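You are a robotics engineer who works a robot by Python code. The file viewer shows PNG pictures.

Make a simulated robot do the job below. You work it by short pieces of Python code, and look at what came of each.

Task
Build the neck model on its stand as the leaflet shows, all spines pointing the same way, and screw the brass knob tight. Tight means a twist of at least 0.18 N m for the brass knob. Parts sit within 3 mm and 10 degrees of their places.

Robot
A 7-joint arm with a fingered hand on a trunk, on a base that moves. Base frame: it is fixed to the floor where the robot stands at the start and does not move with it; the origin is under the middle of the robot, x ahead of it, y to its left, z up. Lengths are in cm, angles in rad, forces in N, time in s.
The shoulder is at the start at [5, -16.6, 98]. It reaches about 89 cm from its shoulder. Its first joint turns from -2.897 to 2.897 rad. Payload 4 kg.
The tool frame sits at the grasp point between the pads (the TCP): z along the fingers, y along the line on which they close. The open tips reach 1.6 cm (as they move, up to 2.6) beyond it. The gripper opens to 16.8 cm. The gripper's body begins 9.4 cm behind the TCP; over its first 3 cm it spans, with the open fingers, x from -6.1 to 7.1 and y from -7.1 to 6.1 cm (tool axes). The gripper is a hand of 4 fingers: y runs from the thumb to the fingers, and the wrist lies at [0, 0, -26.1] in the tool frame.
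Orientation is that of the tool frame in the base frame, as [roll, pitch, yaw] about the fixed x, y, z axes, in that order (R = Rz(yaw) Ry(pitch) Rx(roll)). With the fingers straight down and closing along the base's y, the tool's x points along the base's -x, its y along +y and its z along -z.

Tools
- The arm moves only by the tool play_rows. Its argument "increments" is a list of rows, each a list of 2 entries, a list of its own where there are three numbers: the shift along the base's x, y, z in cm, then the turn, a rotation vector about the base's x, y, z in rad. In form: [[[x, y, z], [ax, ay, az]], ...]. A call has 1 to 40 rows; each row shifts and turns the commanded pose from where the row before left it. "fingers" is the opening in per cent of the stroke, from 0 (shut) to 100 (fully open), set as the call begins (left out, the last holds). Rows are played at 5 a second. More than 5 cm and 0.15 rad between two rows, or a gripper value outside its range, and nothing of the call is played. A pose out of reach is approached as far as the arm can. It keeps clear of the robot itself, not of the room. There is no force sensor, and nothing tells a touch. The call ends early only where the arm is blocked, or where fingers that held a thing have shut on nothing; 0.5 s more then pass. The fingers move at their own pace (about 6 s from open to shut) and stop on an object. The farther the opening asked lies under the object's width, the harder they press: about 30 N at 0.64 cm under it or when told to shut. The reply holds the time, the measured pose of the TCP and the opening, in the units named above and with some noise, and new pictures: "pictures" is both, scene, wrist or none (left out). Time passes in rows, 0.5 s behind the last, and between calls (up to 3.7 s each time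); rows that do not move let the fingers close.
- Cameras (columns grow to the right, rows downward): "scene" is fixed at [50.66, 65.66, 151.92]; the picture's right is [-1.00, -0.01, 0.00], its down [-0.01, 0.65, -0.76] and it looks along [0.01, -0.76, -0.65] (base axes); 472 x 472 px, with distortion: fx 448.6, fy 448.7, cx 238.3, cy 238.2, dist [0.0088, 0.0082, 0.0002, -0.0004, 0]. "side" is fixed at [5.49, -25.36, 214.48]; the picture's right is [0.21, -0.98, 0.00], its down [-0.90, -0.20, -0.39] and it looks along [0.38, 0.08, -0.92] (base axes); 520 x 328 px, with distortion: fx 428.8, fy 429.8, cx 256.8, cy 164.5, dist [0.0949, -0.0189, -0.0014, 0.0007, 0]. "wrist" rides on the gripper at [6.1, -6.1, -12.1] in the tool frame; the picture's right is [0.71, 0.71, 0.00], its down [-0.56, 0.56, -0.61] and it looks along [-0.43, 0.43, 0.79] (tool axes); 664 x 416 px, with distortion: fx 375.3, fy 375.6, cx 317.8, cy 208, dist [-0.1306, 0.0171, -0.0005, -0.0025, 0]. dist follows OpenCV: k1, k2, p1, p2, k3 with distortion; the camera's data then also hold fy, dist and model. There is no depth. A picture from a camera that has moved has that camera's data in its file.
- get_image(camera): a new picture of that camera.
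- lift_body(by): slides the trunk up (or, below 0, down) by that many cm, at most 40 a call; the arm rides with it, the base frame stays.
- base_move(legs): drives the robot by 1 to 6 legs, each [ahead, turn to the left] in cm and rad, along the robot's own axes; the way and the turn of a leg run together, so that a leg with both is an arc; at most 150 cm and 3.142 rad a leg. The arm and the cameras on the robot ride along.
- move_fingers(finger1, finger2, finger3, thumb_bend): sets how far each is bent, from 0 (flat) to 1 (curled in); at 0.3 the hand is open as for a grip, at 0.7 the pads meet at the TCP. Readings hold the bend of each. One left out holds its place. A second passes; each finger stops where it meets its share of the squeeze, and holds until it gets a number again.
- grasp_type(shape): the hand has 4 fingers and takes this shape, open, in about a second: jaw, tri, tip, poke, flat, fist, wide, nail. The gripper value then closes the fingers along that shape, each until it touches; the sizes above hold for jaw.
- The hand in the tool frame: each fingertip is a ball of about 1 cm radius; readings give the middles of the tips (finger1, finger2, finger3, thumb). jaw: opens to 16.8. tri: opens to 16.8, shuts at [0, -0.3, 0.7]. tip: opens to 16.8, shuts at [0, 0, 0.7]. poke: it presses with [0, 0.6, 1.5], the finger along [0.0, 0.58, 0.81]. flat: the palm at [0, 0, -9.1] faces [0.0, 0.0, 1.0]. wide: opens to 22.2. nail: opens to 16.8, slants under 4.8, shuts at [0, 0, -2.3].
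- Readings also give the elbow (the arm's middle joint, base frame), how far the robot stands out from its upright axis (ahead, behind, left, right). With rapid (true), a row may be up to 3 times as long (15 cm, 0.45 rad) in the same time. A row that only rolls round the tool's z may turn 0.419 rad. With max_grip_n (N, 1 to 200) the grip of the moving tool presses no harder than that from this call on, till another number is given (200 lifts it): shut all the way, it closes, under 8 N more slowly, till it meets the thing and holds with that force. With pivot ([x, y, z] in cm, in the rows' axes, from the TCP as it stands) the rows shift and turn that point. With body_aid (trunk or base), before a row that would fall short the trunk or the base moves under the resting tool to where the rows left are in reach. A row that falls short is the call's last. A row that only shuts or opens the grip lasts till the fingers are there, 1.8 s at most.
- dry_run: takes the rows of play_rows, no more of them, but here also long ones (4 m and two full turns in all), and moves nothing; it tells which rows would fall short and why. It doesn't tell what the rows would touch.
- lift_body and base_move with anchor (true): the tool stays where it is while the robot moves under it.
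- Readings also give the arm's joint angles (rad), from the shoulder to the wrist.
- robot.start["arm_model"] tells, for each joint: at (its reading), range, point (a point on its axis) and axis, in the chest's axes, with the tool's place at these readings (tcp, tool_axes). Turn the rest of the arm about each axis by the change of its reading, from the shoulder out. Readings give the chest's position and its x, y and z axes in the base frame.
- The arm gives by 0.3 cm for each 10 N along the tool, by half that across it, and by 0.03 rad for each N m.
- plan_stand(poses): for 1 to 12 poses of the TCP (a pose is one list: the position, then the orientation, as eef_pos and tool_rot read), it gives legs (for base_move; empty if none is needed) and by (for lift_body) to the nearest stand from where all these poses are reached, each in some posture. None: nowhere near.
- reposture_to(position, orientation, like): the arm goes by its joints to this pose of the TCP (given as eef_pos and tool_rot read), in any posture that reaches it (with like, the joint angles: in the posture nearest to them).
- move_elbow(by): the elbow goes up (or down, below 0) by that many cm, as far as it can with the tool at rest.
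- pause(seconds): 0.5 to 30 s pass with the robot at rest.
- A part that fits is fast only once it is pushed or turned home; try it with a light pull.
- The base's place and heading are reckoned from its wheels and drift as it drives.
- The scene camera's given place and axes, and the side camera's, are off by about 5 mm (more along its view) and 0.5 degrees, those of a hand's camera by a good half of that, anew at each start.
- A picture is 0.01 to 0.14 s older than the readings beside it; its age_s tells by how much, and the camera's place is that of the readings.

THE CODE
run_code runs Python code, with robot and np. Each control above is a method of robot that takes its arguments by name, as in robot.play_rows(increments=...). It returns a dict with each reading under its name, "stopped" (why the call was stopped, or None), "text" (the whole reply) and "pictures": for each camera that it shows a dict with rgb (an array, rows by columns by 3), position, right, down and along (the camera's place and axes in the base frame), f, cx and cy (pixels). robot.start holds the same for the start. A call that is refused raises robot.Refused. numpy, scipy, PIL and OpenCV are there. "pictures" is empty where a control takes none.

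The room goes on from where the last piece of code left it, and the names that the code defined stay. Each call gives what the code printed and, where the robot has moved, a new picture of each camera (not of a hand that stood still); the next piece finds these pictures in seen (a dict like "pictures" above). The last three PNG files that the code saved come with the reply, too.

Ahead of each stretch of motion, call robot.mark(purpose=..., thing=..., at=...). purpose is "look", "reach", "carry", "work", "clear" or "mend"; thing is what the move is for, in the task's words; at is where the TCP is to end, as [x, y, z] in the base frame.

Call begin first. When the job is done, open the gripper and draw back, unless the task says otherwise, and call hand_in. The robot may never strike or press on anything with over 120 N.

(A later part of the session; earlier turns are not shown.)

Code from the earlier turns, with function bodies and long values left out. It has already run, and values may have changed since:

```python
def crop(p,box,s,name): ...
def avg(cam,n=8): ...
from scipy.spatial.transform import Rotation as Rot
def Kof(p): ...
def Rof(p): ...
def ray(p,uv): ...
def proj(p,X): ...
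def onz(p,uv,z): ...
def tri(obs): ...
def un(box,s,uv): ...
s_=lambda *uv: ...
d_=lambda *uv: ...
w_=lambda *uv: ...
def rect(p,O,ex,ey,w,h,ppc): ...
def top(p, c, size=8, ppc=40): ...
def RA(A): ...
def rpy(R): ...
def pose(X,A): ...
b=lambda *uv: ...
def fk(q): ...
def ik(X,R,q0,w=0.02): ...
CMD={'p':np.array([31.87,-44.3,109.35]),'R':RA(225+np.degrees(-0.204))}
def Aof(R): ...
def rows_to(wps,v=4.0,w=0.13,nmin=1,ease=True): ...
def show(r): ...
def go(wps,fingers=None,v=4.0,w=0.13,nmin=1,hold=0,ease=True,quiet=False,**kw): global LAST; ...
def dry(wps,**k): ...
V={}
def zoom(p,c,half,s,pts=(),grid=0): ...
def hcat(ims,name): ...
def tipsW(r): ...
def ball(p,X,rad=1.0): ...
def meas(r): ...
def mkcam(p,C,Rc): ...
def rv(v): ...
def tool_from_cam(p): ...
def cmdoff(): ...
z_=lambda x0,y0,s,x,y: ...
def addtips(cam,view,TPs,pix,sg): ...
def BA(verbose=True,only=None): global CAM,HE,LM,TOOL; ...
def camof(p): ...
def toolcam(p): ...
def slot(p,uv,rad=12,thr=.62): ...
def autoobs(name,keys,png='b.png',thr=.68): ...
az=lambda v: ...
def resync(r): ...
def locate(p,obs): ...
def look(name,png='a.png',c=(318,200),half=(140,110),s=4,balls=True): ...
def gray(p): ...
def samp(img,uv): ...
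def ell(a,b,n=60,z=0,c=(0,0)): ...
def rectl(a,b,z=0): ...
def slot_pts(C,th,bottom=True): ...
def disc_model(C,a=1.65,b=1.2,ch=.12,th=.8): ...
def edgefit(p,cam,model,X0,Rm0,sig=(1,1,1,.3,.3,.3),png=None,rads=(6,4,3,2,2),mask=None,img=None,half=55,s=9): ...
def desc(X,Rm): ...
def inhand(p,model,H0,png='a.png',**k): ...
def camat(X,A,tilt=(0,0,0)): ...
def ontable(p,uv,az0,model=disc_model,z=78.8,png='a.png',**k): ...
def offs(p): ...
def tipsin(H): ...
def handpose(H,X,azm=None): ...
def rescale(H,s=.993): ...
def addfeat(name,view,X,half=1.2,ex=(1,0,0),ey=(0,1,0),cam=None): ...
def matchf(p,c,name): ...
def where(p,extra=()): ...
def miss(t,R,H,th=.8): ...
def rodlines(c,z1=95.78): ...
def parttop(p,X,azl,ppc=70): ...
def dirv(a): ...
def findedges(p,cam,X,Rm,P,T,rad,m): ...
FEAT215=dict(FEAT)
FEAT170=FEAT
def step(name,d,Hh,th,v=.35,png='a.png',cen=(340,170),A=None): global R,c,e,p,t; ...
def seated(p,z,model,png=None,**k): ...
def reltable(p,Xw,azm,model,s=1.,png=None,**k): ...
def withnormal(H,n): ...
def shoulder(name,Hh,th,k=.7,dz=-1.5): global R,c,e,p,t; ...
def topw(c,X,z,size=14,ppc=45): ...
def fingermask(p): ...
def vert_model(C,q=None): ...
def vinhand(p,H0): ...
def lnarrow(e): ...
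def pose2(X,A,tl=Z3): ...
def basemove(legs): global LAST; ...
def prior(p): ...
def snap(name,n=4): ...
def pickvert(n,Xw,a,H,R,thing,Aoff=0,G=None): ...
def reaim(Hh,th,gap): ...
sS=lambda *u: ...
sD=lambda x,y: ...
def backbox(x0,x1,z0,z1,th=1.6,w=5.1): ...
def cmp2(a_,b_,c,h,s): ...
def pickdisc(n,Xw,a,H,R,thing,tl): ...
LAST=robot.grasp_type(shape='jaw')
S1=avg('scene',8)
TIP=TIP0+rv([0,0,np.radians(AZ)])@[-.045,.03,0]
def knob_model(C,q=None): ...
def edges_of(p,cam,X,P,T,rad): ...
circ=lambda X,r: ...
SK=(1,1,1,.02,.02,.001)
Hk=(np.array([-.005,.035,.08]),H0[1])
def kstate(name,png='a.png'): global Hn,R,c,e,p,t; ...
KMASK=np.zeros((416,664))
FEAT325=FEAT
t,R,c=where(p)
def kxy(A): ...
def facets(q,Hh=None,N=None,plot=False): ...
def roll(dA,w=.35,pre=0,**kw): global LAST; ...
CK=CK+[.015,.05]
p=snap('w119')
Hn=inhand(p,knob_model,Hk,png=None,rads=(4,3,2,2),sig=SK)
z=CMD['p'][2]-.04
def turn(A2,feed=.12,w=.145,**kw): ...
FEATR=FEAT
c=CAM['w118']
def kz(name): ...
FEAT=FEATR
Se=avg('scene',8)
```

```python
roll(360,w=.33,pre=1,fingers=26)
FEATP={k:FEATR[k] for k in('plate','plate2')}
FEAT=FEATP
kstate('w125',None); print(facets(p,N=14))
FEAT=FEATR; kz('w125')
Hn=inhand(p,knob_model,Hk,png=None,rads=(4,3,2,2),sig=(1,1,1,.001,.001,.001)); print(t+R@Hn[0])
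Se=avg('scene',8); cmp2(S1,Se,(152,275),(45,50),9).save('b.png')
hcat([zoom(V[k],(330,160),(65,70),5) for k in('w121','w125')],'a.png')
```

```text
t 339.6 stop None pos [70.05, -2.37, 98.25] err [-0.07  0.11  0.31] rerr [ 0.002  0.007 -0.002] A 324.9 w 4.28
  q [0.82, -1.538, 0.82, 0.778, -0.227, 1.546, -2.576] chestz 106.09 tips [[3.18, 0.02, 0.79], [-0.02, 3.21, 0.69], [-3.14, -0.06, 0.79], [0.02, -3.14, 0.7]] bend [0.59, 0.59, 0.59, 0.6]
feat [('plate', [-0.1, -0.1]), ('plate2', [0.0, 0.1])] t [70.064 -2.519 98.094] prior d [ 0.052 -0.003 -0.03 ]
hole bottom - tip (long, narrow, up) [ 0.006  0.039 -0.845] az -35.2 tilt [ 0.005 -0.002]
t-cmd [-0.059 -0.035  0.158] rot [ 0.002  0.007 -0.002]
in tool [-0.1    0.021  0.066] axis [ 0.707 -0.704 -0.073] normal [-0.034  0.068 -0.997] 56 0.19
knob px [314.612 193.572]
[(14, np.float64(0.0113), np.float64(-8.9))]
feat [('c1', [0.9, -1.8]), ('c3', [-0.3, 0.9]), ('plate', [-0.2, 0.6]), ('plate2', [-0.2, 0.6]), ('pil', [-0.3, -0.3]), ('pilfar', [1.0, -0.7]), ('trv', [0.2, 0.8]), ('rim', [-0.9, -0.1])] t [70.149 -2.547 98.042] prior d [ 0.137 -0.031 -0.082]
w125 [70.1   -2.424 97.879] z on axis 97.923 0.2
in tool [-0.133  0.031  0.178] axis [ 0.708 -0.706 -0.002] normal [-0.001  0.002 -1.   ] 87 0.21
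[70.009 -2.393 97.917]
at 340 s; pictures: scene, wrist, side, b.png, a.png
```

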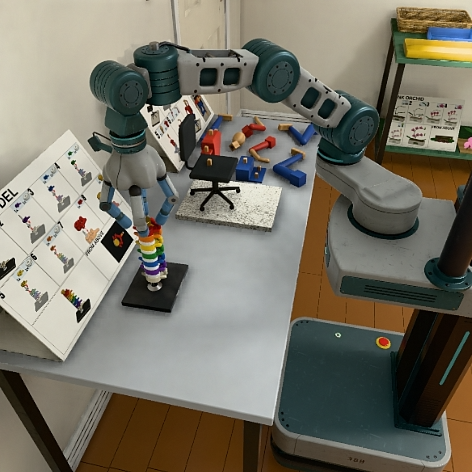

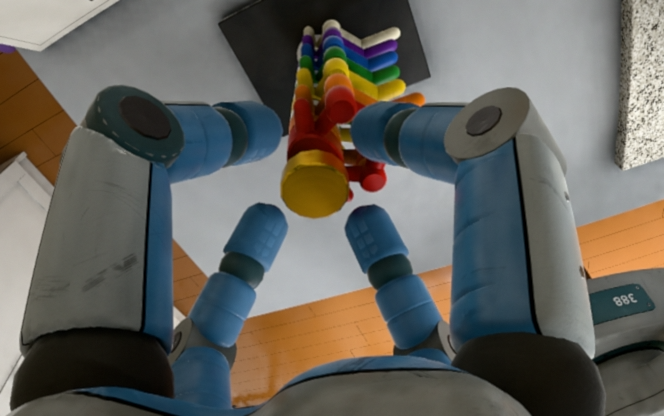

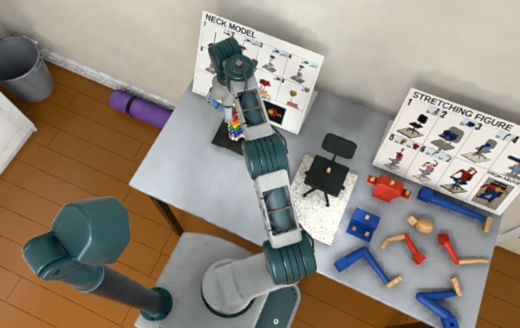

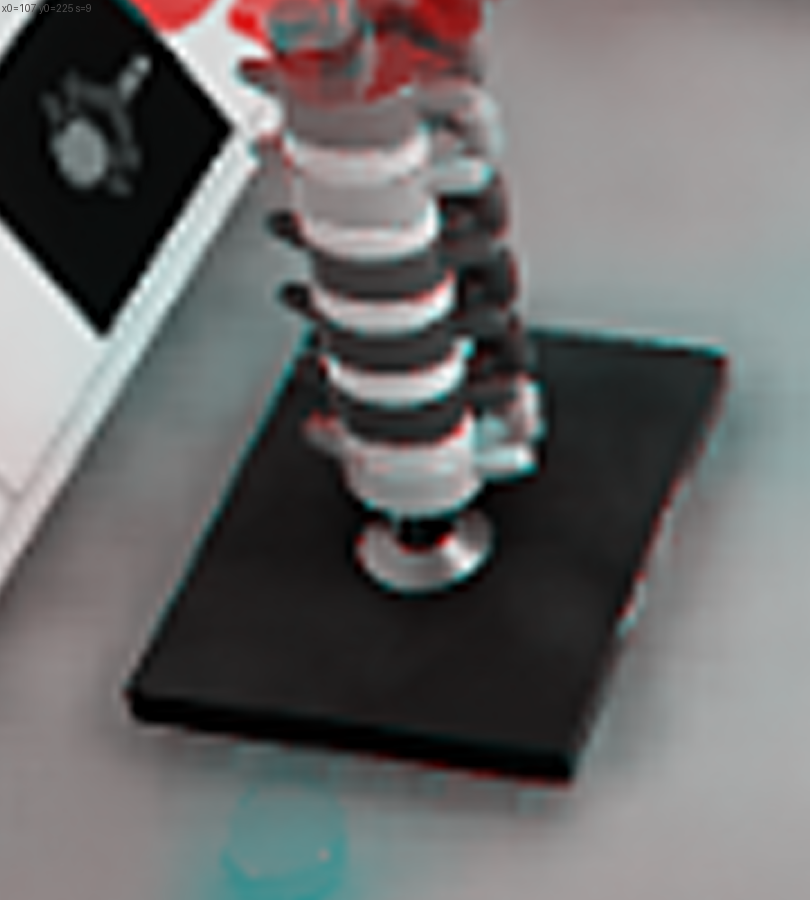

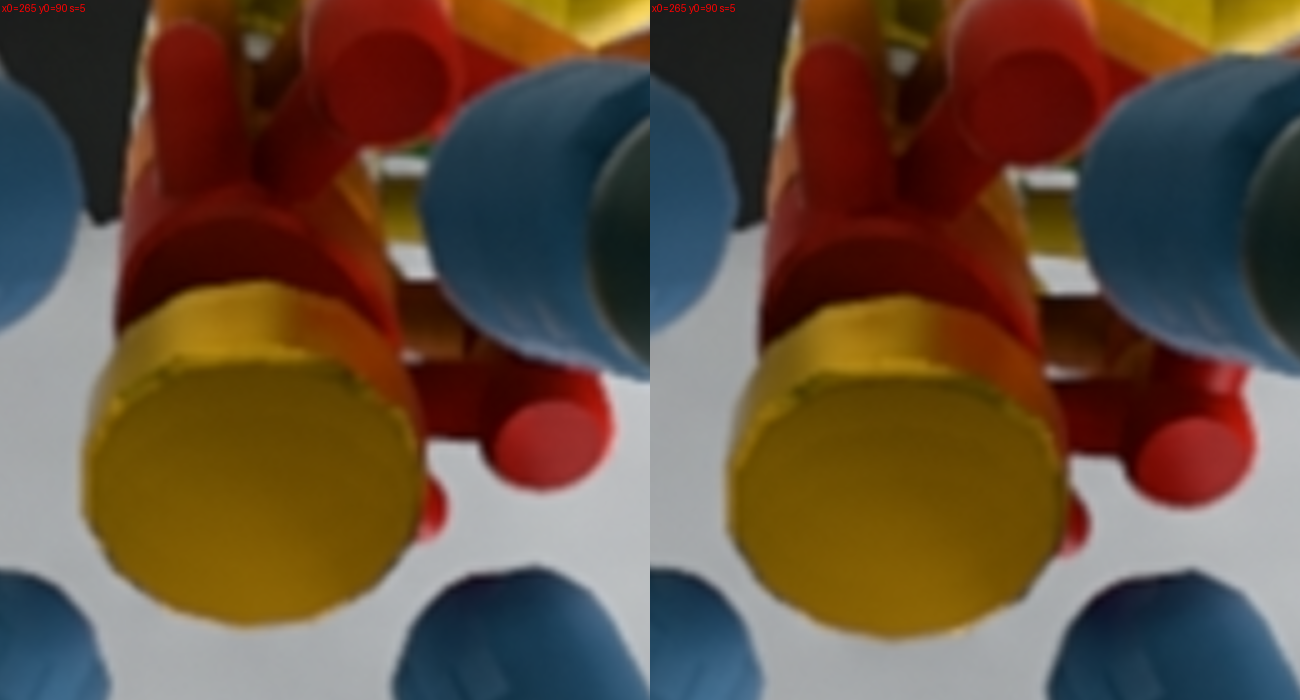

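```python
d=R@np.array([-.083,.011,0]); print(d); CK=CK+d[:2]*.9
def standpose(S,ref=None):
    ref=ref or S1; cs=CAM['S']; out=[];Xs=[]
    for X in (FEAT170['c3'][2],FEAT170['c2'][2],FEAT325['c1'][2]):
        FEAT['_']=(ref,cs,np.array(X),1.5,np.array([1.,0,0]),np.array([0,1.,0])); u=matchf(S,cs,'_'); FEAT.pop('_')
        if u is not None: Xs.append(X[:2]); out.append((onz(cs,u,X[2])-X)[:2])
    if len(out)<2: print('stand: no match',out); return
    Xs=np.array(Xs)-TIP[:2]; A_=np.concatenate([[[1,0,-y],[0,1,x]] for x,y in Xs]); s=np.linalg.lstsq(A_,np.ravel(out),rcond=None)[0]
    print('stand shift',s[:2],'turn deg %.2f'%np.degrees(s[2]),len(out))
standpose(Se)
def tq(name):
    global p,Se
    p=snap(name); t,R=prior(p); print('   give z %.4f'%Rot.from_matrix(R@CMD['R'].T).as_rotvec()[2],'t-cmd',t-CMD['p'],'facets',facets(p,N=14))
    X,Rm,i=edgefit(p,toolcam(p),knob_model,Hk[0],Hk[1],rads=(4,3,2,2),sig=(1,1,1,.001,.001,.001),mask=KMASK); print('   knob px',proj(toolcam(p),X))
    Se=avg('scene',6); standpose(Se)
tq('w125b')
go([(np.r_[kxy(325),CMD['p'][2]],325)],fingers=0,hold=1,max_grip_n=15); assert 2.1<LAST['grip_width']<2.9
tq('w126')
z=CMD['p'][2]
go([(np.r_[kxy(320),z-.22],320),(np.r_[kxy(286.4),z-.26],286.4)],v=.15,w=.1)
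tq('w127')
cmp2(S1,Se,(152,275),(45,50),9).save('b.png')
hcat([zoom(V[k],(317,185),(42,42),7) for k in('w126','w127')],'a.png')
```

```text
[-0.025  0.08   0.   ]
stand shift [-0.046  0.075] turn deg -0.60 3
   give z -0.0022 t-cmd [-0.111 -0.032  0.188] facets [(14, np.float64(0.012), np.float64(-8.9))]
   knob px [314.124 192.547]
stand shift [-0.046  0.075] turn deg -0.60 3
t 341.2 stop None pos [70.06, -2.37, 98.13] err [-0.04  0.04  0.19] rerr [ 0.003  0.007 -0.002] A 324.9 w 2.22
  q [0.817, -1.538, 0.82, 0.78, -0.225, 1.545, -2.574] chestz 106.09 tips [[1.94, -0.04, 0.67], [-0.03, 2.08, 0.77], [-2.0, 0.0, 0.67], [0.0, -1.86, 0.64]] bend [0.65, 0.65, 0.65, 0.65]
   give z -0.0028 t-cmd [-0.134 -0.014  0.116] facets [(14, np.float64(0.0111), np.float64(-10.0))]
   knob px [316.884 191.928]
stand shift [-0.047  0.075] turn deg -0.60 3
t 343.9 stop None pos [70.05, -2.41, 98.1] err [-0.03  0.02  0.42] rerr [ 0.006 -0.002 -0.   ] A 286.4 w 2.24
  q [0.815, -1.562, 0.791, 0.82, -0.058, 1.524, -2.046] chestz 105.8 tips [[1.94, -0.04, 0.67], [-0.03, 2.08, 0.77], [-2.0, 0.0, 0.67], [0.0, -1.86, 0.64]] bend [0.65, 0.65, 0.65, 0.65]
   give z -0.0016 t-cmd [-0.089 -0.045  0.31 ] facets [(14, np.float64(0.0122), np.float64(-8.1))]
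   knob px [316.934 192.246]
stand shift [-0.047  0.076] turn deg -0.61 3
at 345 s; pictures: scene, wrist, side, b.png, a.png
```

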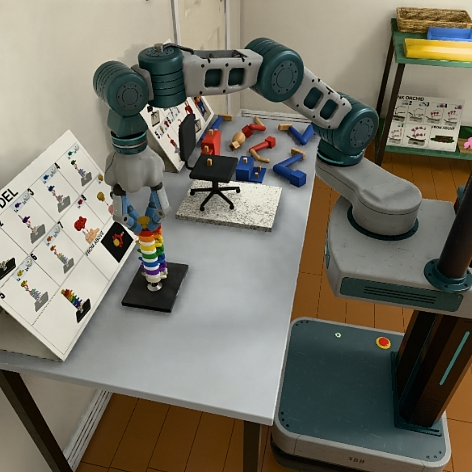

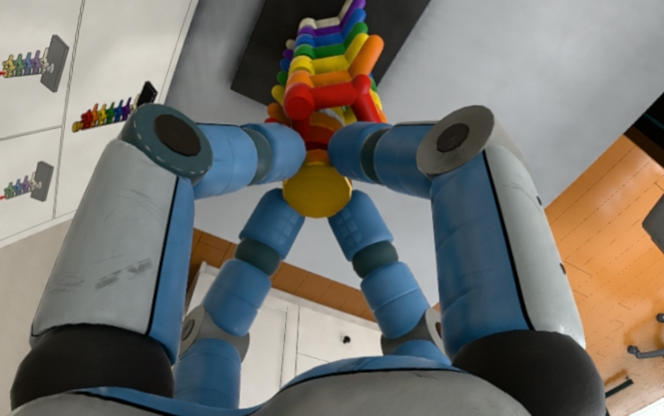

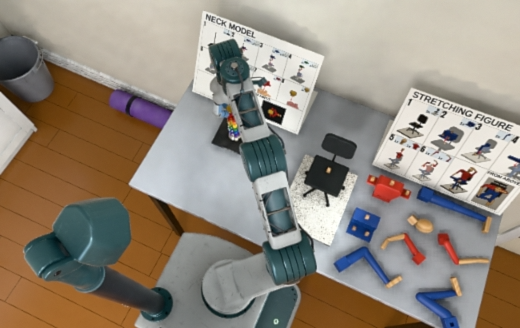

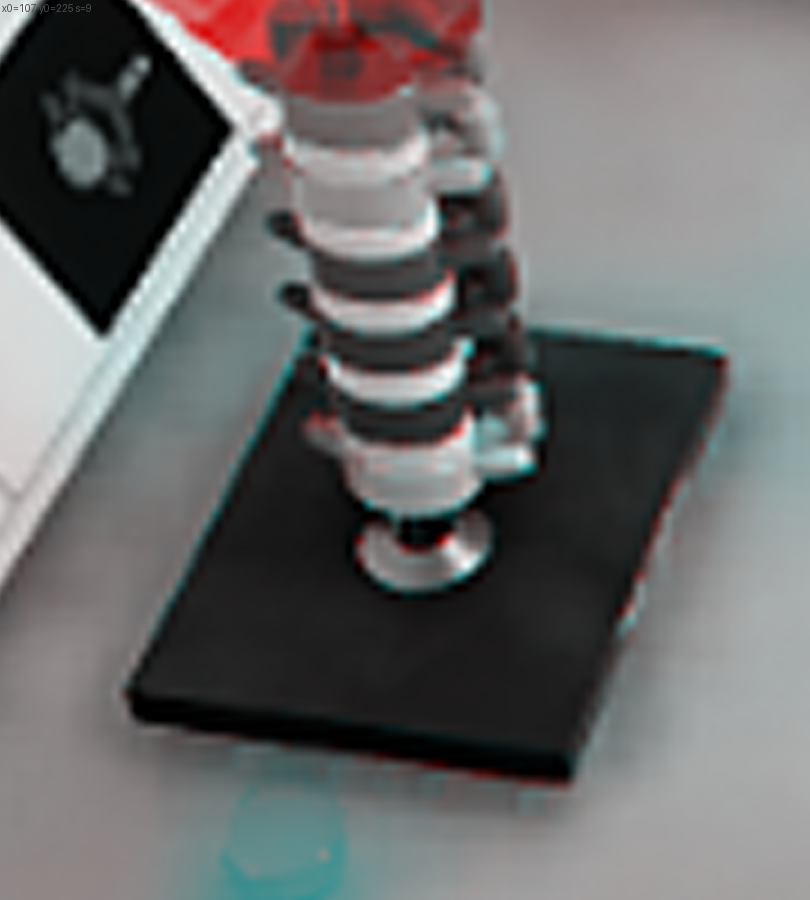

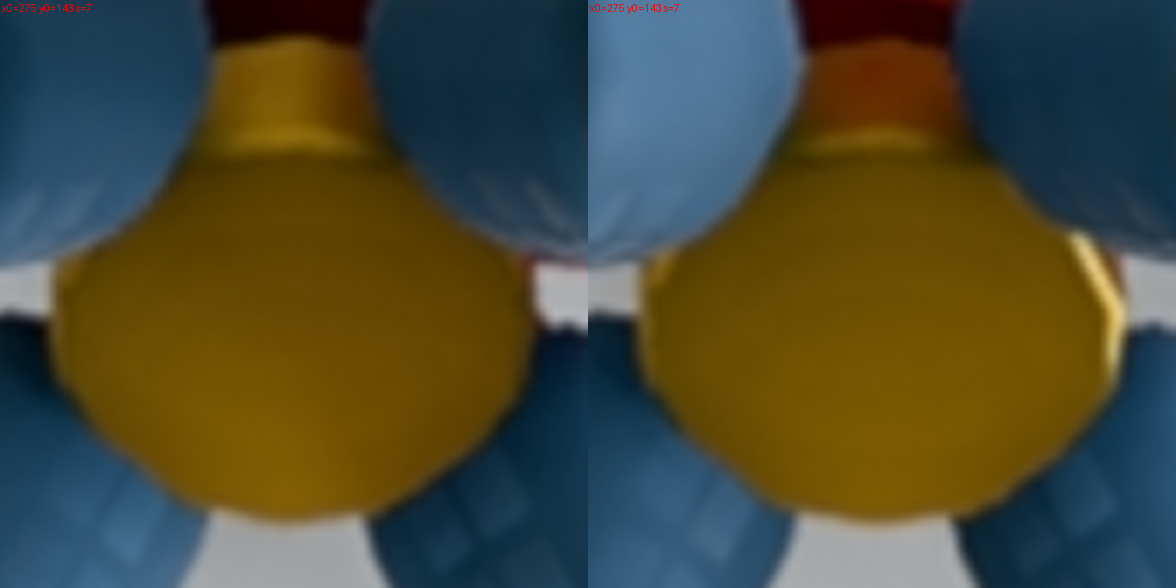

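```python
def standpose(S,ref=None):
    ref=ref or S1; cs=CAM['S']; out=[];Xs=[]
    for X in (FEAT170['c3'][2],FEAT170['c2'][2],FEAT325['c1'][2]):
        FEAT['_']=(ref,cs,np.array(X),1.5,np.array([1.,0,0]),np.array([0,1.,0])); u=matchf(S,cs,'_'); FEAT.pop('_')
        if u is not None: Xs.append(X[:2]); out.append((onz(cs,u,X[2])-X)[:2])
    if len(out)<2: print('stand: no match',out); return None
    Xs=np.array(Xs)-TIP[:2]; A_=np.concatenate([[[1,0,-y],[0,1,x]] for x,y in Xs]); s=np.linalg.lstsq(A_,np.ravel(out),rcond=None)[0]
    print('   stand shift',s[:2],'turn deg %.2f'%np.degrees(s[2]),len(out)); return np.degrees(s[2])
def tq(name):
    global p,Se
    p=snap(name); t,R=prior(p); gz=Rot.from_matrix(R@CMD['R'].T).as_rotvec()[2]; ph=facets(p,N=14)[0][2]
    X,Rm,i=edgefit(p,toolcam(p),knob_model,Hk[0],Hk[1],rads=(4,3,2,2),sig=(1,1,1,.001,.001,.001),mask=KMASK)
    print('  ',name,'give z %.4f'%gz,'t-cmd',t-CMD['p'],'phase',ph,'knob px',proj(toolcam(p),X))
    Se=avg('scene',6); p['S']=Se; return gz,ph,standpose(Se)
n=128
for A2 in (222.1,157.8,93.5,29.2,-35):
    turn(A2,feed=.1)
    gz,ph,sa=tq('w%d'%n); n+=1
    if gz>.0055 or abs(ph+8.6)>3 or sa is None or abs(sa+.6)>.4: break
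cmp2(S1,Se,(152,275),(45,50),9).save('b.png')
hcat([zoom(V[k],(317,185),(42,42),7) for k in('w127','w%d'%(n-1))],'a.png')
```

```text
t 347.0 stop None pos [70.16, -2.36, 97.94] err [0.12 0.07 0.28] rerr [ 0.002 -0.003 -0.003] A 221.9 w 2.3
  q [0.74, -1.492, 0.707, 0.97, -0.014, 1.459, -0.956] chestz 105.98 tips [[1.94, -0.04, 0.67], [-0.03, 2.08, 0.77], [-2.0, 0.0, 0.67], [0.03, -2.03, 0.61]] bend [0.65, 0.65, 0.65, 0.64]
   w128 give z -0.0038 t-cmd [-0.025  0.023  0.307] phase -7.2 knob px [316.314 192.304]
   stand shift [-0.047  0.079] turn deg -0.63 3
t 350.6 stop None pos [70.11, -2.33, 97.93] err [0.09 0.06 0.29] rerr [-0.001 -0.004 -0.003] A 157.6 w 2.29
  q [0.771, -1.536, 0.742, 0.911, 0.04, 1.487, 0.122] chestz 106.0 tips [[1.94, -0.04, 0.67], [-0.03, 2.08, 0.77], [-2.0, 0.0, 0.67], [0.03, -2.03, 0.61]] bend [0.65, 0.65, 0.65, 0.64]
   w129 give z -0.0030 t-cmd [-0.077  0.022  0.288] phase -5.5 knob px [316.194 192.245]
   stand shift [-0.048  0.08 ] turn deg -0.63 3
at 351 s; pictures: scene, wrist, side, b.png, a.png
```

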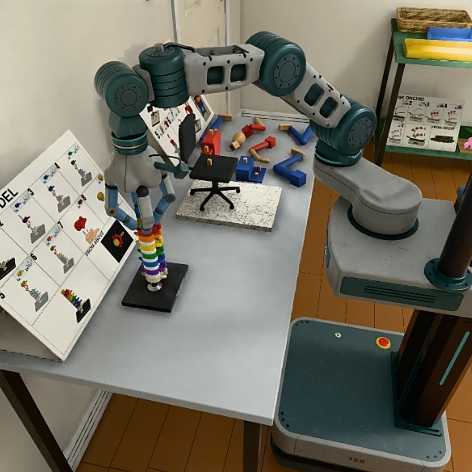

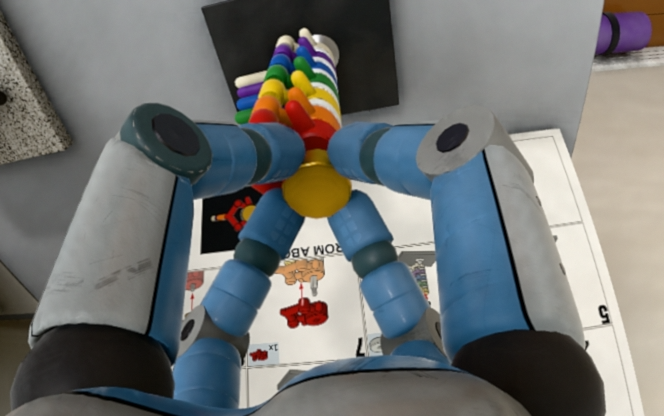

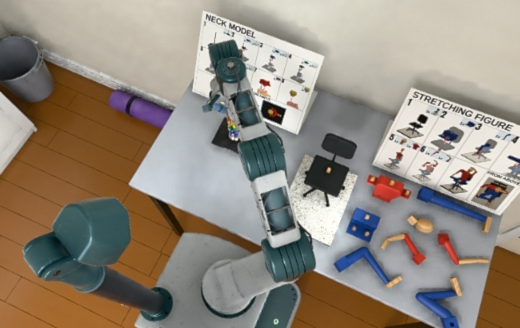

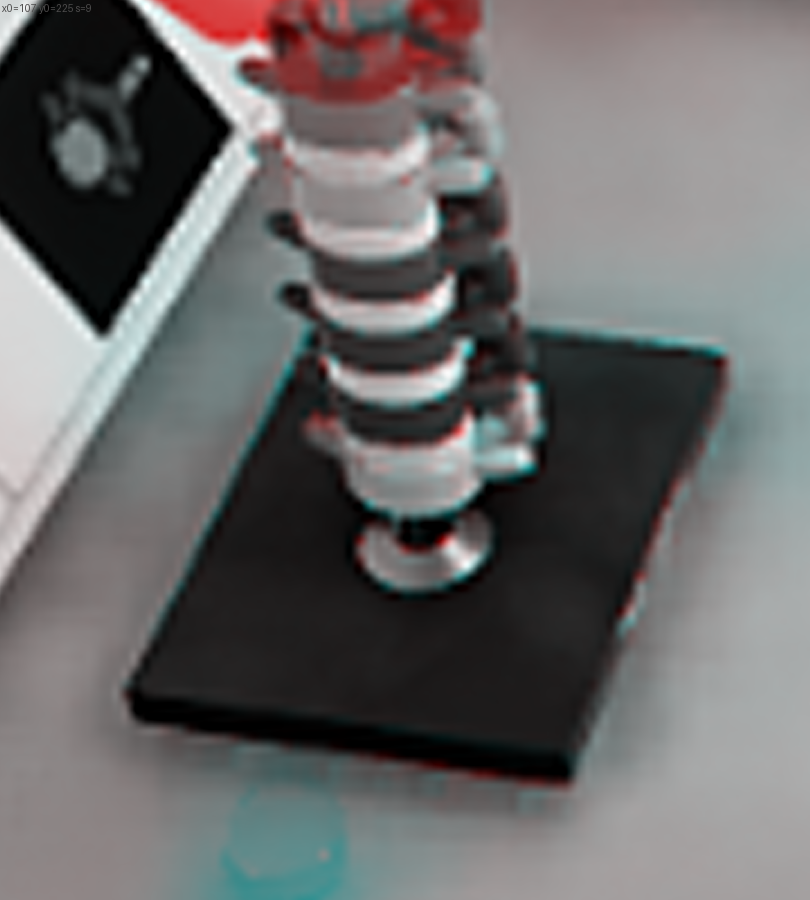

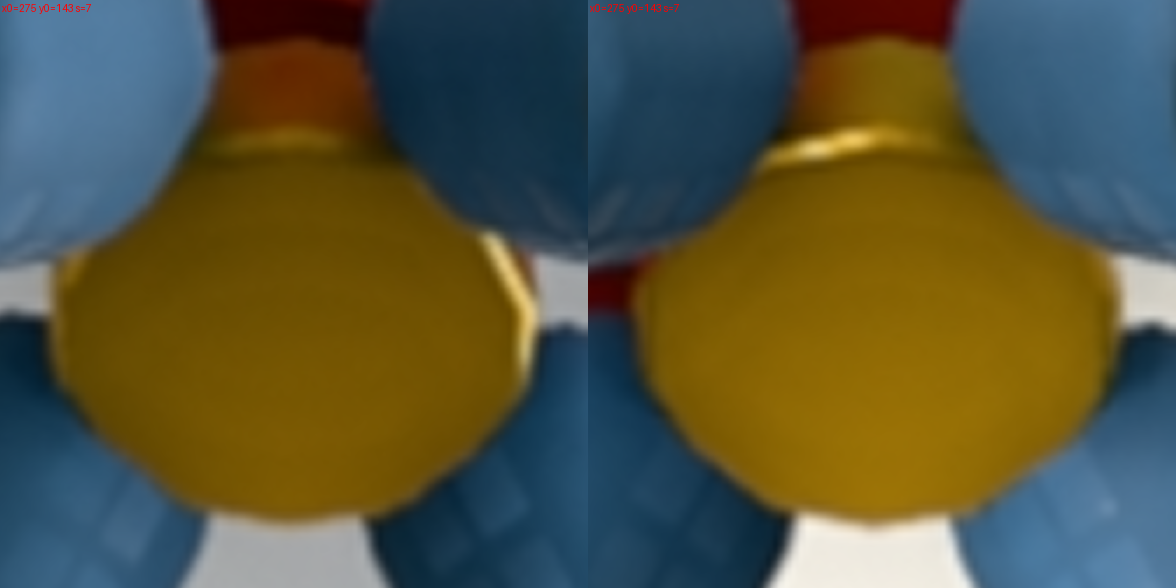

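```python
ph0=ph
for A2 in (93.5,29.2,-35):
    turn(A2,feed=.12)
    gz,ph,sa=tq('w%d'%n); n+=1
    dph=(ph-ph0+12.86)%25.714-12.86; ph0=ph
    if gz>.0055 or abs(dph)>3.5 or sa is None or abs(sa+.6)>.4: break
cmp2(S1,Se,(152,275),(45,50),9).save('b.png')
hcat([zoom(V[k],(317,185),(42,42),7) for k in('w%d'%(n-2),'w%d'%(n-1))],'a.png')
```

```text
t 353.5 stop None pos [69.98, -2.28, 97.88] err [-0.07  0.08  0.26] rerr [-0.002 -0.003  0.003] A 93.6 w 2.31
  q [0.773, -1.543, 0.749, 0.902, 0.061, 1.492, 1.225] chestz 106.01 tips [[1.94, -0.04, 0.67], [-0.03, 2.08, 0.77], [-2.0, 0.0, 0.67], [0.03, -2.03, 0.61]] bend [0.65, 0.65, 0.65, 0.64]
   w130 give z 0.0024 t-cmd [-0.129  0.041  0.241] phase -5.4 knob px [316.115 192.66 ]
   stand shift [-0.047  0.08 ] turn deg -0.62 3
t 356.1 stop None pos [70.03, -2.26, 97.9] err [-0.06  0.11  0.3 ] rerr [-0.003  0.003 -0.   ] A 29.2 w 2.31
  q [0.833, -1.637, 0.852, 0.723, 0.319, 1.571, 2.126] chestz 105.99 tips [[1.94, -0.04, 0.67], [-0.03, 2.08, 0.77], [-2.0, 0.0, 0.67], [0.03, -2.03, 0.61]] bend [0.65, 0.65, 0.65, 0.64]
   w131 give z -0.0007 t-cmd [-0.19   0.046  0.28 ] phase -7.7 knob px [316.361 191.99 ]
   stand shift [-0.05   0.078] turn deg -0.63 3
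t 358.6 stop None pos [70.1, -2.35, 97.95] err [-0.    0.06  0.37] rerr [-0.002  0.     0.001] A 325.1 w 2.27
  q [0.688, -1.571, 0.855, 0.717, 0.969, 1.571, 2.677] chestz 105.97 tips [[1.94, -0.04, 0.67], [-0.03, 1.93, 0.74], [-2.0, 0.0, 0.67], [0.03, -2.03, 0.61]] bend [0.65, 0.65, 0.65, 0.64]
   w132 give z -0.0002 t-cmd [-0.073  0.02   0.386] phase -8.5 knob px [316.292 191.601]
   stand shift [-0.049  0.081] turn deg -0.63 3
at 359 s; pictures: scene, wrist, side, b.png, a.png
```

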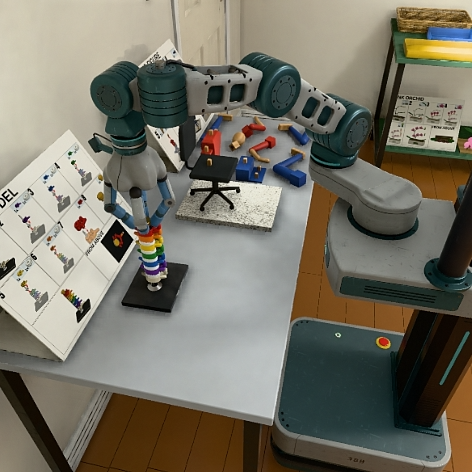

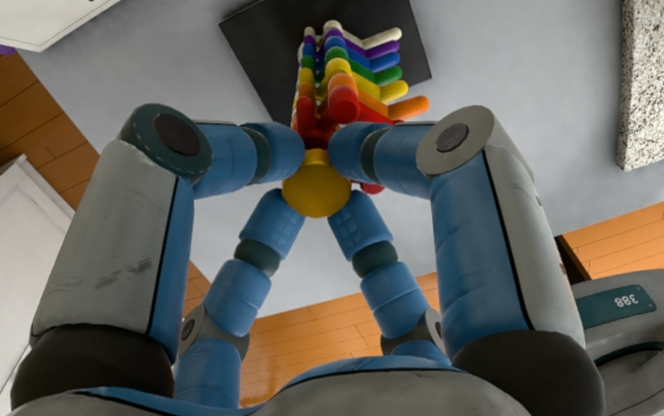

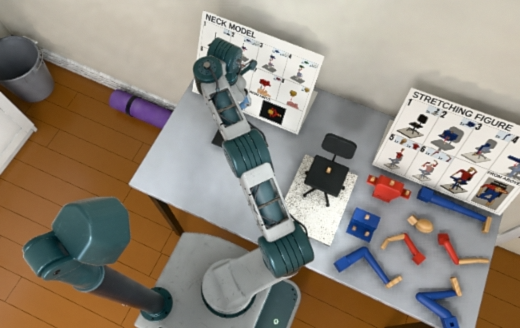

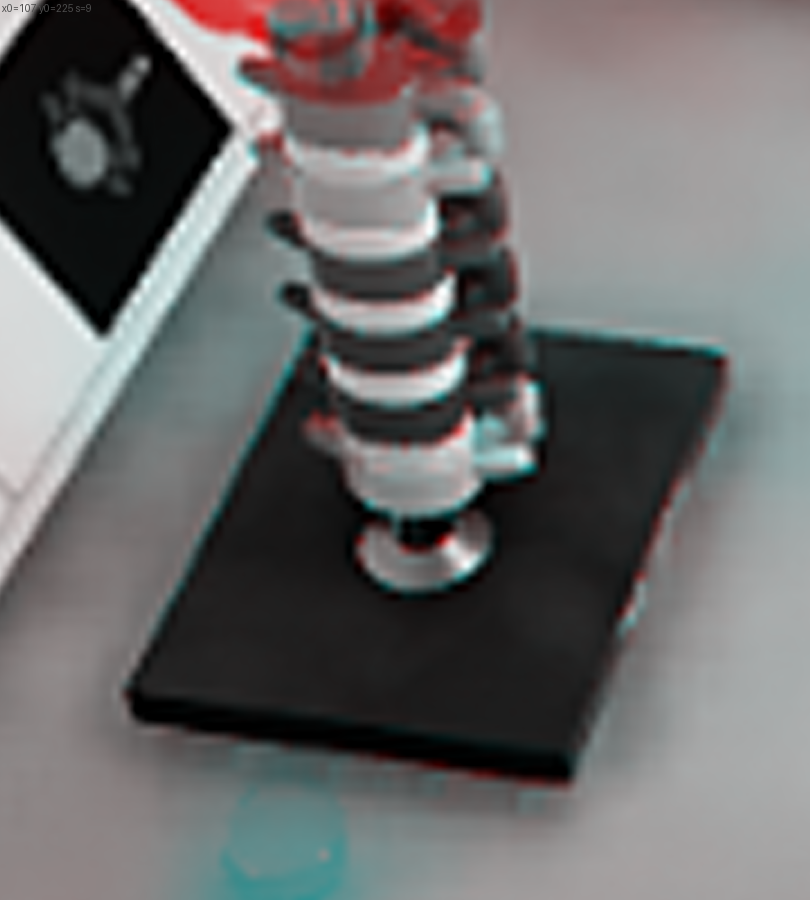

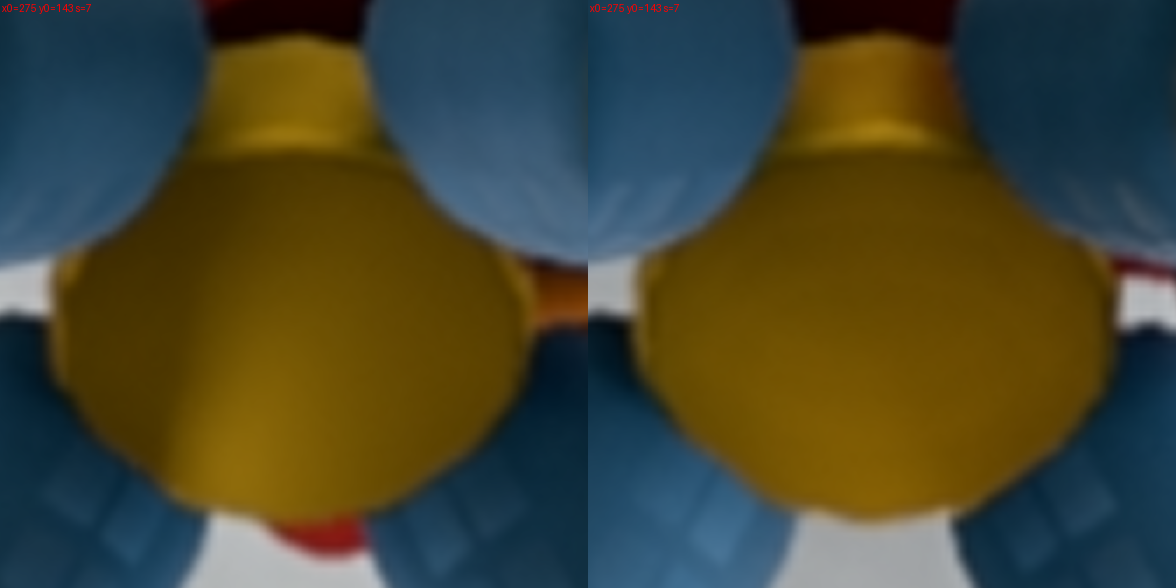

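```python
FEAT=FEATP; t,R,c=where(V['w125']); CAM['w125']=c
FEAT=dict(FEATP); FEATR=FEAT
addfeat('c1','w125',onz(c,[429.5,77],78.9),half=.7); addfeat('c3','w125',FEAT325['c3'][2],half=.8)
addfeat('pil','w125',onz(c,[340,112],95.95),half=.62)
addfeat('pilfar','w125',onz(c,[372,182],95.95),half=.7)
addfeat('trv','w125',onz(c,[300,103],95.3),half=.5)
addfeat('ysp','w125',onz(c,[398,86],91.3),half=.6)
def kz(name):
    q=V[name]; t,R,c=where(q); C0=np.array([70.02,-2.39,97.9])
    X,Rm,i=edgefit(q,c,knob_model,C0,np.eye(3),sig=(.0005,.3,1,.001,.001,.001),rads=(4,3,2,2),mask=KMASK)
    al=(X-C0)@dirv(q['cmd']['A']); print(name,X,'z on axis %.3f'%(X[2]-al*1.4),i['med'],'yaw give %.4f'%Rot.from_matrix(R@q['cmd']['R'].T).as_rotvec()[2])
for k in('w125','w126','w132'): kz(k)
hcat([zoom(V[k],(355,110),(80,95),4.5 if 0 else 5) for k in('w126','w132')],'a.png')
hcat([zoom(V[k]['S'],(148,232),(20,24),10) for k in('w128','w129','w130','w131')],'b.png')
```

```text
feat [('plate', [-0.1, -0.1]), ('plate2', [0.0, 0.1])] t [70.064 -2.519 98.094] prior d [ 0.052 -0.003 -0.03 ]
feat [('plate', [-0.0, -0.1]), ('plate2', [0.0, 0.1]), ('c1', [-0.0, 0.0]), ('c3', [-0.0, -0.0]), ('pil', [-0.1, -0.1]), ('pilfar', [-0.0, -0.0]), ('trv', [0.1, 0.1]), ('ysp', [-0.0, -0.0])] t [70.06  -2.519 98.089] prior d [ 0.049 -0.003 -0.035]
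w125 [70.02  -2.401 97.936] z on axis 97.927 0.2 yaw give -0.0017
feat [('plate', [0.0, -0.1]), ('plate2', [0.2, 0.1]), ('c1', [-0.1, 0.0]), ('c3', [-0.0, 0.1]), ('trv', [0.1, -0.2]), ('ysp', [-0.2, 0.1])] t [70.053 -2.408 98.021] prior d [ 0.087  0.018 -0.031]
w126 [70.02  -2.411 97.929] z on axis 97.913 0.39 yaw give -0.0024
feat [('plate', [-0.1, 0.2]), ('plate2', [0.1, 0.3]), ('c1', [-0.0, 0.1]), ('c3', [0.1, 0.1]), ('trv', [0.1, 0.5]), ('ysp', [-0.2, -1.0])] t [70.034 -2.396 97.928] prior d [ 0.006 -0.004 -0.034]
w132 [70.02  -2.39  97.819] z on axis 97.820 0.41 yaw give -0.0013
at 359 s; pictures: a.png, b.png
```

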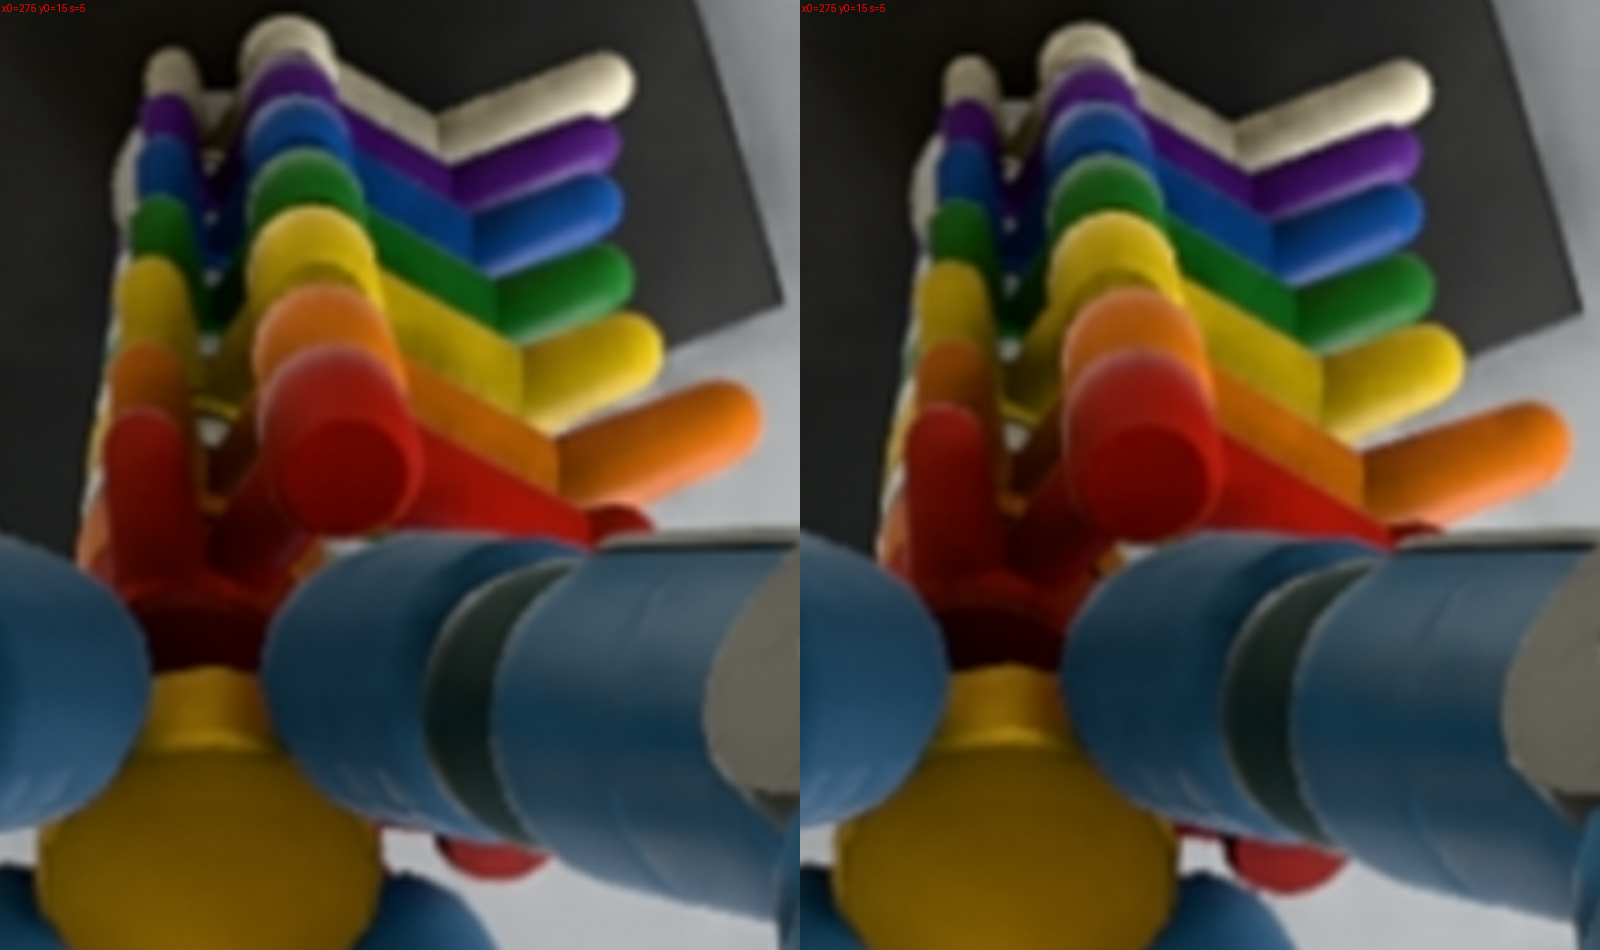

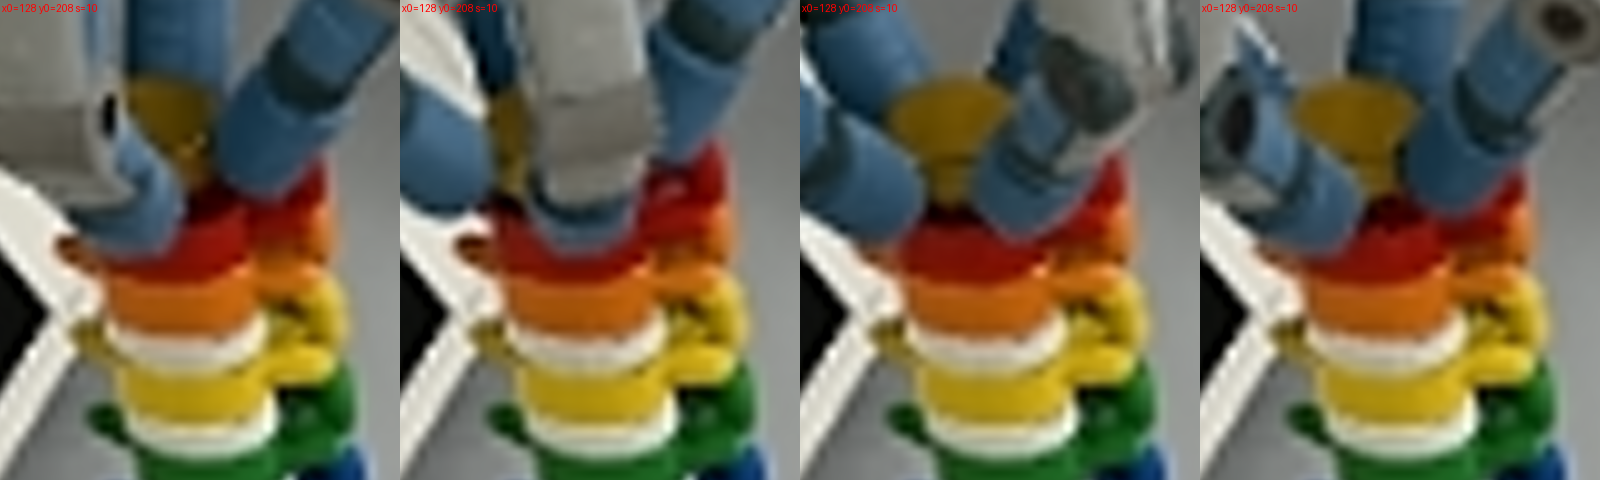

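```python
def regrip(dA,lift,name):
    global LAST
    n_=1
    while True:
        wt=np.array([min(1,(i+1)/3,(n_-i)/3) for i in range(n_)])
        if np.radians(dA)*wt.max()/wt.sum()<=.33: break
        n_+=1
    rows=[[[0,0,lift],[0,0,0]],[[0,0,0],[0,0,0]],[[0,0,0],[0,0,0]]]+[[[0,0,0],[0,0,float(np.radians(dA)*k/wt.sum())]] for k in wt]
    tx=robot.dry_run(increments=rows)['text']; assert tx.startswith('every row'),tx
    r=robot.play_rows(increments=rows,fingers=26); LAST=r
    if r['stopped']: print(r['text']); resync(r)
    else: CMD['A']+=dA; CMD['p']=CMD['p']+[0,0,lift]; CMD['R']=rv(CMD['tilt'])@RA(CMD['A'])
    show(r); return tq(name)
regrip(360,.19,'w133'); kz('w133')
hcat([zoom(V[k],(330,160),(65,70),5) for k in('w125','w133')],'a.png')
```

```text
t 364.2 stop None pos [69.95, -2.4, 98.11] err [-0.15  0.01  0.34] rerr [0.003 0.004 0.004] A 325.2 w 4.31
  q [0.827, -1.548, 0.824, 0.766, -0.225, 1.552, -2.58] chestz 105.92 tips [[3.17, 0.02, 0.69], [-0.02, 3.11, 0.58], [-3.18, 0.02, 0.69], [0.06, -3.08, 0.76]] bend [0.59, 0.6, 0.6, 0.6]
   w133 give z 0.0026 t-cmd [-0.215 -0.082  0.385] phase -8.8 knob px [314.857 190.326]
   stand shift [-0.047  0.079] turn deg -0.62 3
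feat [('plate', [-0.0, 0.3]), ('plate2', [-0.1, 0.4]), ('c1', [-0.0, 0.0]), ('c3', [0.1, 0.0]), ('pil', [-0.5, -0.2]), ('pilfar', [1.7, -0.8]), ('trv', [-0.7, 1.2]), ('ysp', [-0.4, -0.8])] t [70.032 -2.483 98.065] prior d [ 0.146  0.011 -0.086]
w133 [70.02  -2.415 97.836] z on axis 97.816 0.2 yaw give 0.0033
at 364 s; pictures: scene, wrist, side, a.png
```

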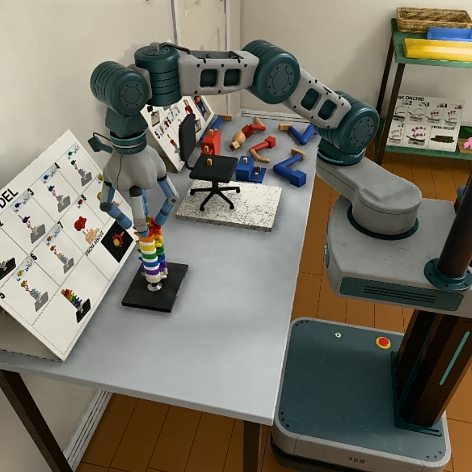

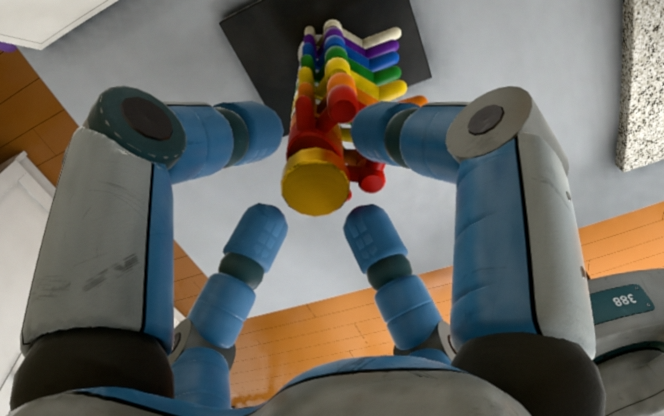

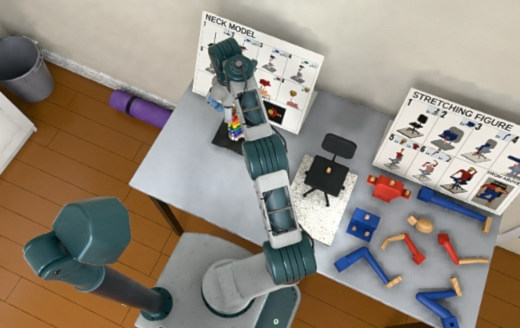

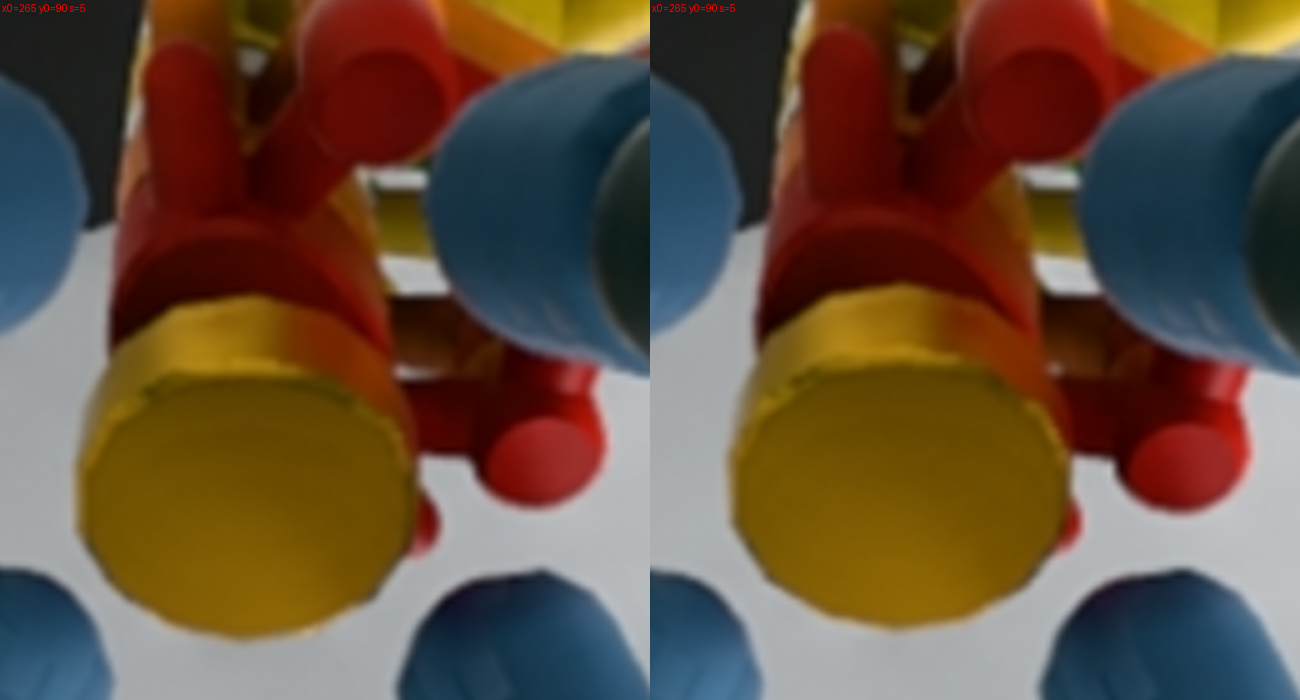

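```python
go([(np.r_[kxy(325),CMD['p'][2]-.14],325)],fingers=0,hold=1,max_grip_n=15); assert 2.1<LAST['grip_width']<2.9
gz,ph0,sa=tq('w134'); n=135
z=CMD['p'][2]
go([(np.r_[kxy(320),z-.25],320),(np.r_[kxy(286.4),z-.3],286.4)],v=.15,w=.1)
for A2 in (None,247.8,209.3,170.7,132.1,93.5,55,16.4,-22.2):
    if A2 is not None: turn(A2,feed=.1)
    gz,ph,sa=tq('w%d'%n); n+=1
    dph=(ph-ph0+12.86)%25.714-12.86; ph0=ph
    if gz>.0055 or abs(dph)>3.5 or sa is None or abs(sa+.6)>.4: break
cmp2(S1,Se,(152,275),(45,50),9).save('b.png')
hcat([zoom(V[k],(317,185),(42,42),7) for k in('w%d'%(n-2),'w%d'%(n-1))],'a.png')
```

```text
t 365.0 stop None pos [70.06, -2.3, 97.94] err [-0.04  0.11  0.31] rerr [ 0.005  0.001 -0.002] A 324.9 w 2.34
  q [0.833, -1.553, 0.829, 0.763, -0.223, 1.548, -2.578] chestz 105.92 tips [[2.2, -0.01, 0.69], [0.01, 2.32, 0.63], [-2.23, -0.05, 0.74], [-0.02, -2.14, 0.71]] bend [0.64, 0.64, 0.64, 0.65]
   w134 give z -0.0015 t-cmd [-0.1   -0.01   0.274] phase -8.9 knob px [316.234 191.953]
   stand shift [-0.046  0.076] turn deg -0.60 3
t 367.6 stop None pos [70.14, -2.42, 97.88] err [0.06 0.01 0.55] rerr [ 0.002 -0.005  0.004] A 286.6 w 2.33
  q [0.808, -1.567, 0.784, 0.845, 0.021, 1.51, -2.114] chestz 105.98 tips [[1.96, -0.04, 0.68], [0.03, 2.1, 0.56], [-1.99, -0.06, 0.63], [0.01, -1.89, 0.58]] bend [0.65, 0.65, 0.65, 0.65]
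   w135 give z 0.0034 t-cmd [-0.025 -0.014  0.59 ] phase -8.7 knob px [316.769 193.654]
   stand shift [-0.046  0.078] turn deg -0.60 3
t 369.5 stop None pos [70.12, -2.45, 97.87] err [ 0.06 -0.01  0.55] rerr [ 0.003 -0.003  0.003] A 248.0 w 2.34
  q [0.798, -1.553, 0.766, 0.874, 0.005, 1.496, -1.426] chestz 105.98 tips [[1.96, -0.04, 0.68], [0.03, 2.1, 0.56], [-1.99, -0.06, 0.63], [0.01, -1.89, 0.58]] bend [0.65, 0.65, 0.65, 0.64]
   w136 give z 0.0019 t-cmd [-0.067 -0.008  0.546] phase -6.6 knob px [316.446 193.699]
   stand shift [-0.047  0.08 ] turn deg -0.62 3
t 371.5 stop None pos [70.03, -2.36, 97.81] err [-0.    0.07  0.51] rerr [ 0.    -0.005  0.001] A 209.4 w 2.34
  q [0.777, -1.539, 0.745, 0.911, 0.037, 1.482, -0.777] chestz 105.98 tips [[1.96, -0.04, 0.68], [0.03, 2.1, 0.56], [-1.99, -0.06, 0.63], [0.01, -1.89, 0.58]] bend [0.65, 0.65, 0.65, 0.64]
   w137 give z 0.0015 t-cmd [-0.105 -0.037  0.545] phase -8.1 knob px [316.407 193.619]
   stand shift [-0.047  0.08 ] turn deg -0.62 3
t 373.4 stop None pos [69.98, -2.34, 97.81] err [-0.04  0.06  0.52] rerr [ 0.002 -0.008 -0.001] A 170.6 w 2.34
  q [0.81, -1.571, 0.771, 0.866, 0.024, 1.497, -0.093] chestz 105.98 tips [[1.96, -0.04, 0.68], [0.03, 2.1, 0.56], [-1.99, -0.06, 0.63], [0.01, -1.89, 0.58]] bend [0.65, 0.65, 0.65, 0.64]
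   w138 give z -0.0008 t-cmd [-0.171 -0.036  0.449] phase -5.8 knob px [316.513 193.707]
   stand shift [-0.048  0.082] turn deg -0.62 3
t 375.4 stop None pos [69.96, -2.34, 97.82] err [-0.07  0.04  0.54] rerr [-0.002 -0.002 -0.   ] A 132.1 w 2.34
  q [0.789, -1.553, 0.763, 0.883, 0.037, 1.496, 0.574] chestz 105.98 tips [[1.96, -0.04, 0.68], [0.03, 2.1, 0.56], [-1.99, -0.06, 0.63], [0.01, -1.89, 0.58]] bend [0.65, 0.65, 0.65, 0.64]
   w139 give z -0.0010 t-cmd [-0.173 -0.03   0.575] phase -8.2 knob px [316.382 193.705]
   stand shift [-0.047  0.08 ] turn deg -0.62 3
t 377.3 stop None pos [69.98, -2.3, 97.81] err [-0.07  0.06  0.54] rerr [-0.005 -0.002  0.006] A 93.8 w 2.34
  q [0.81, -1.581, 0.794, 0.827, 0.079, 1.522, 1.208] chestz 105.98 tips [[1.96, -0.04, 0.68], [0.03, 2.1, 0.56], [-1.99, -0.06, 0.63], [0.01, -1.89, 0.58]] bend [0.65, 0.65, 0.65, 0.64]
   w140 give z 0.0044 t-cmd [-0.159 -0.006  0.552] phase -4.6 knob px [316.135 193.609]
   stand shift [-0.047  0.081] turn deg -0.62 3
at 377 s; pictures: scene, wrist, side, b.png, a.png
```

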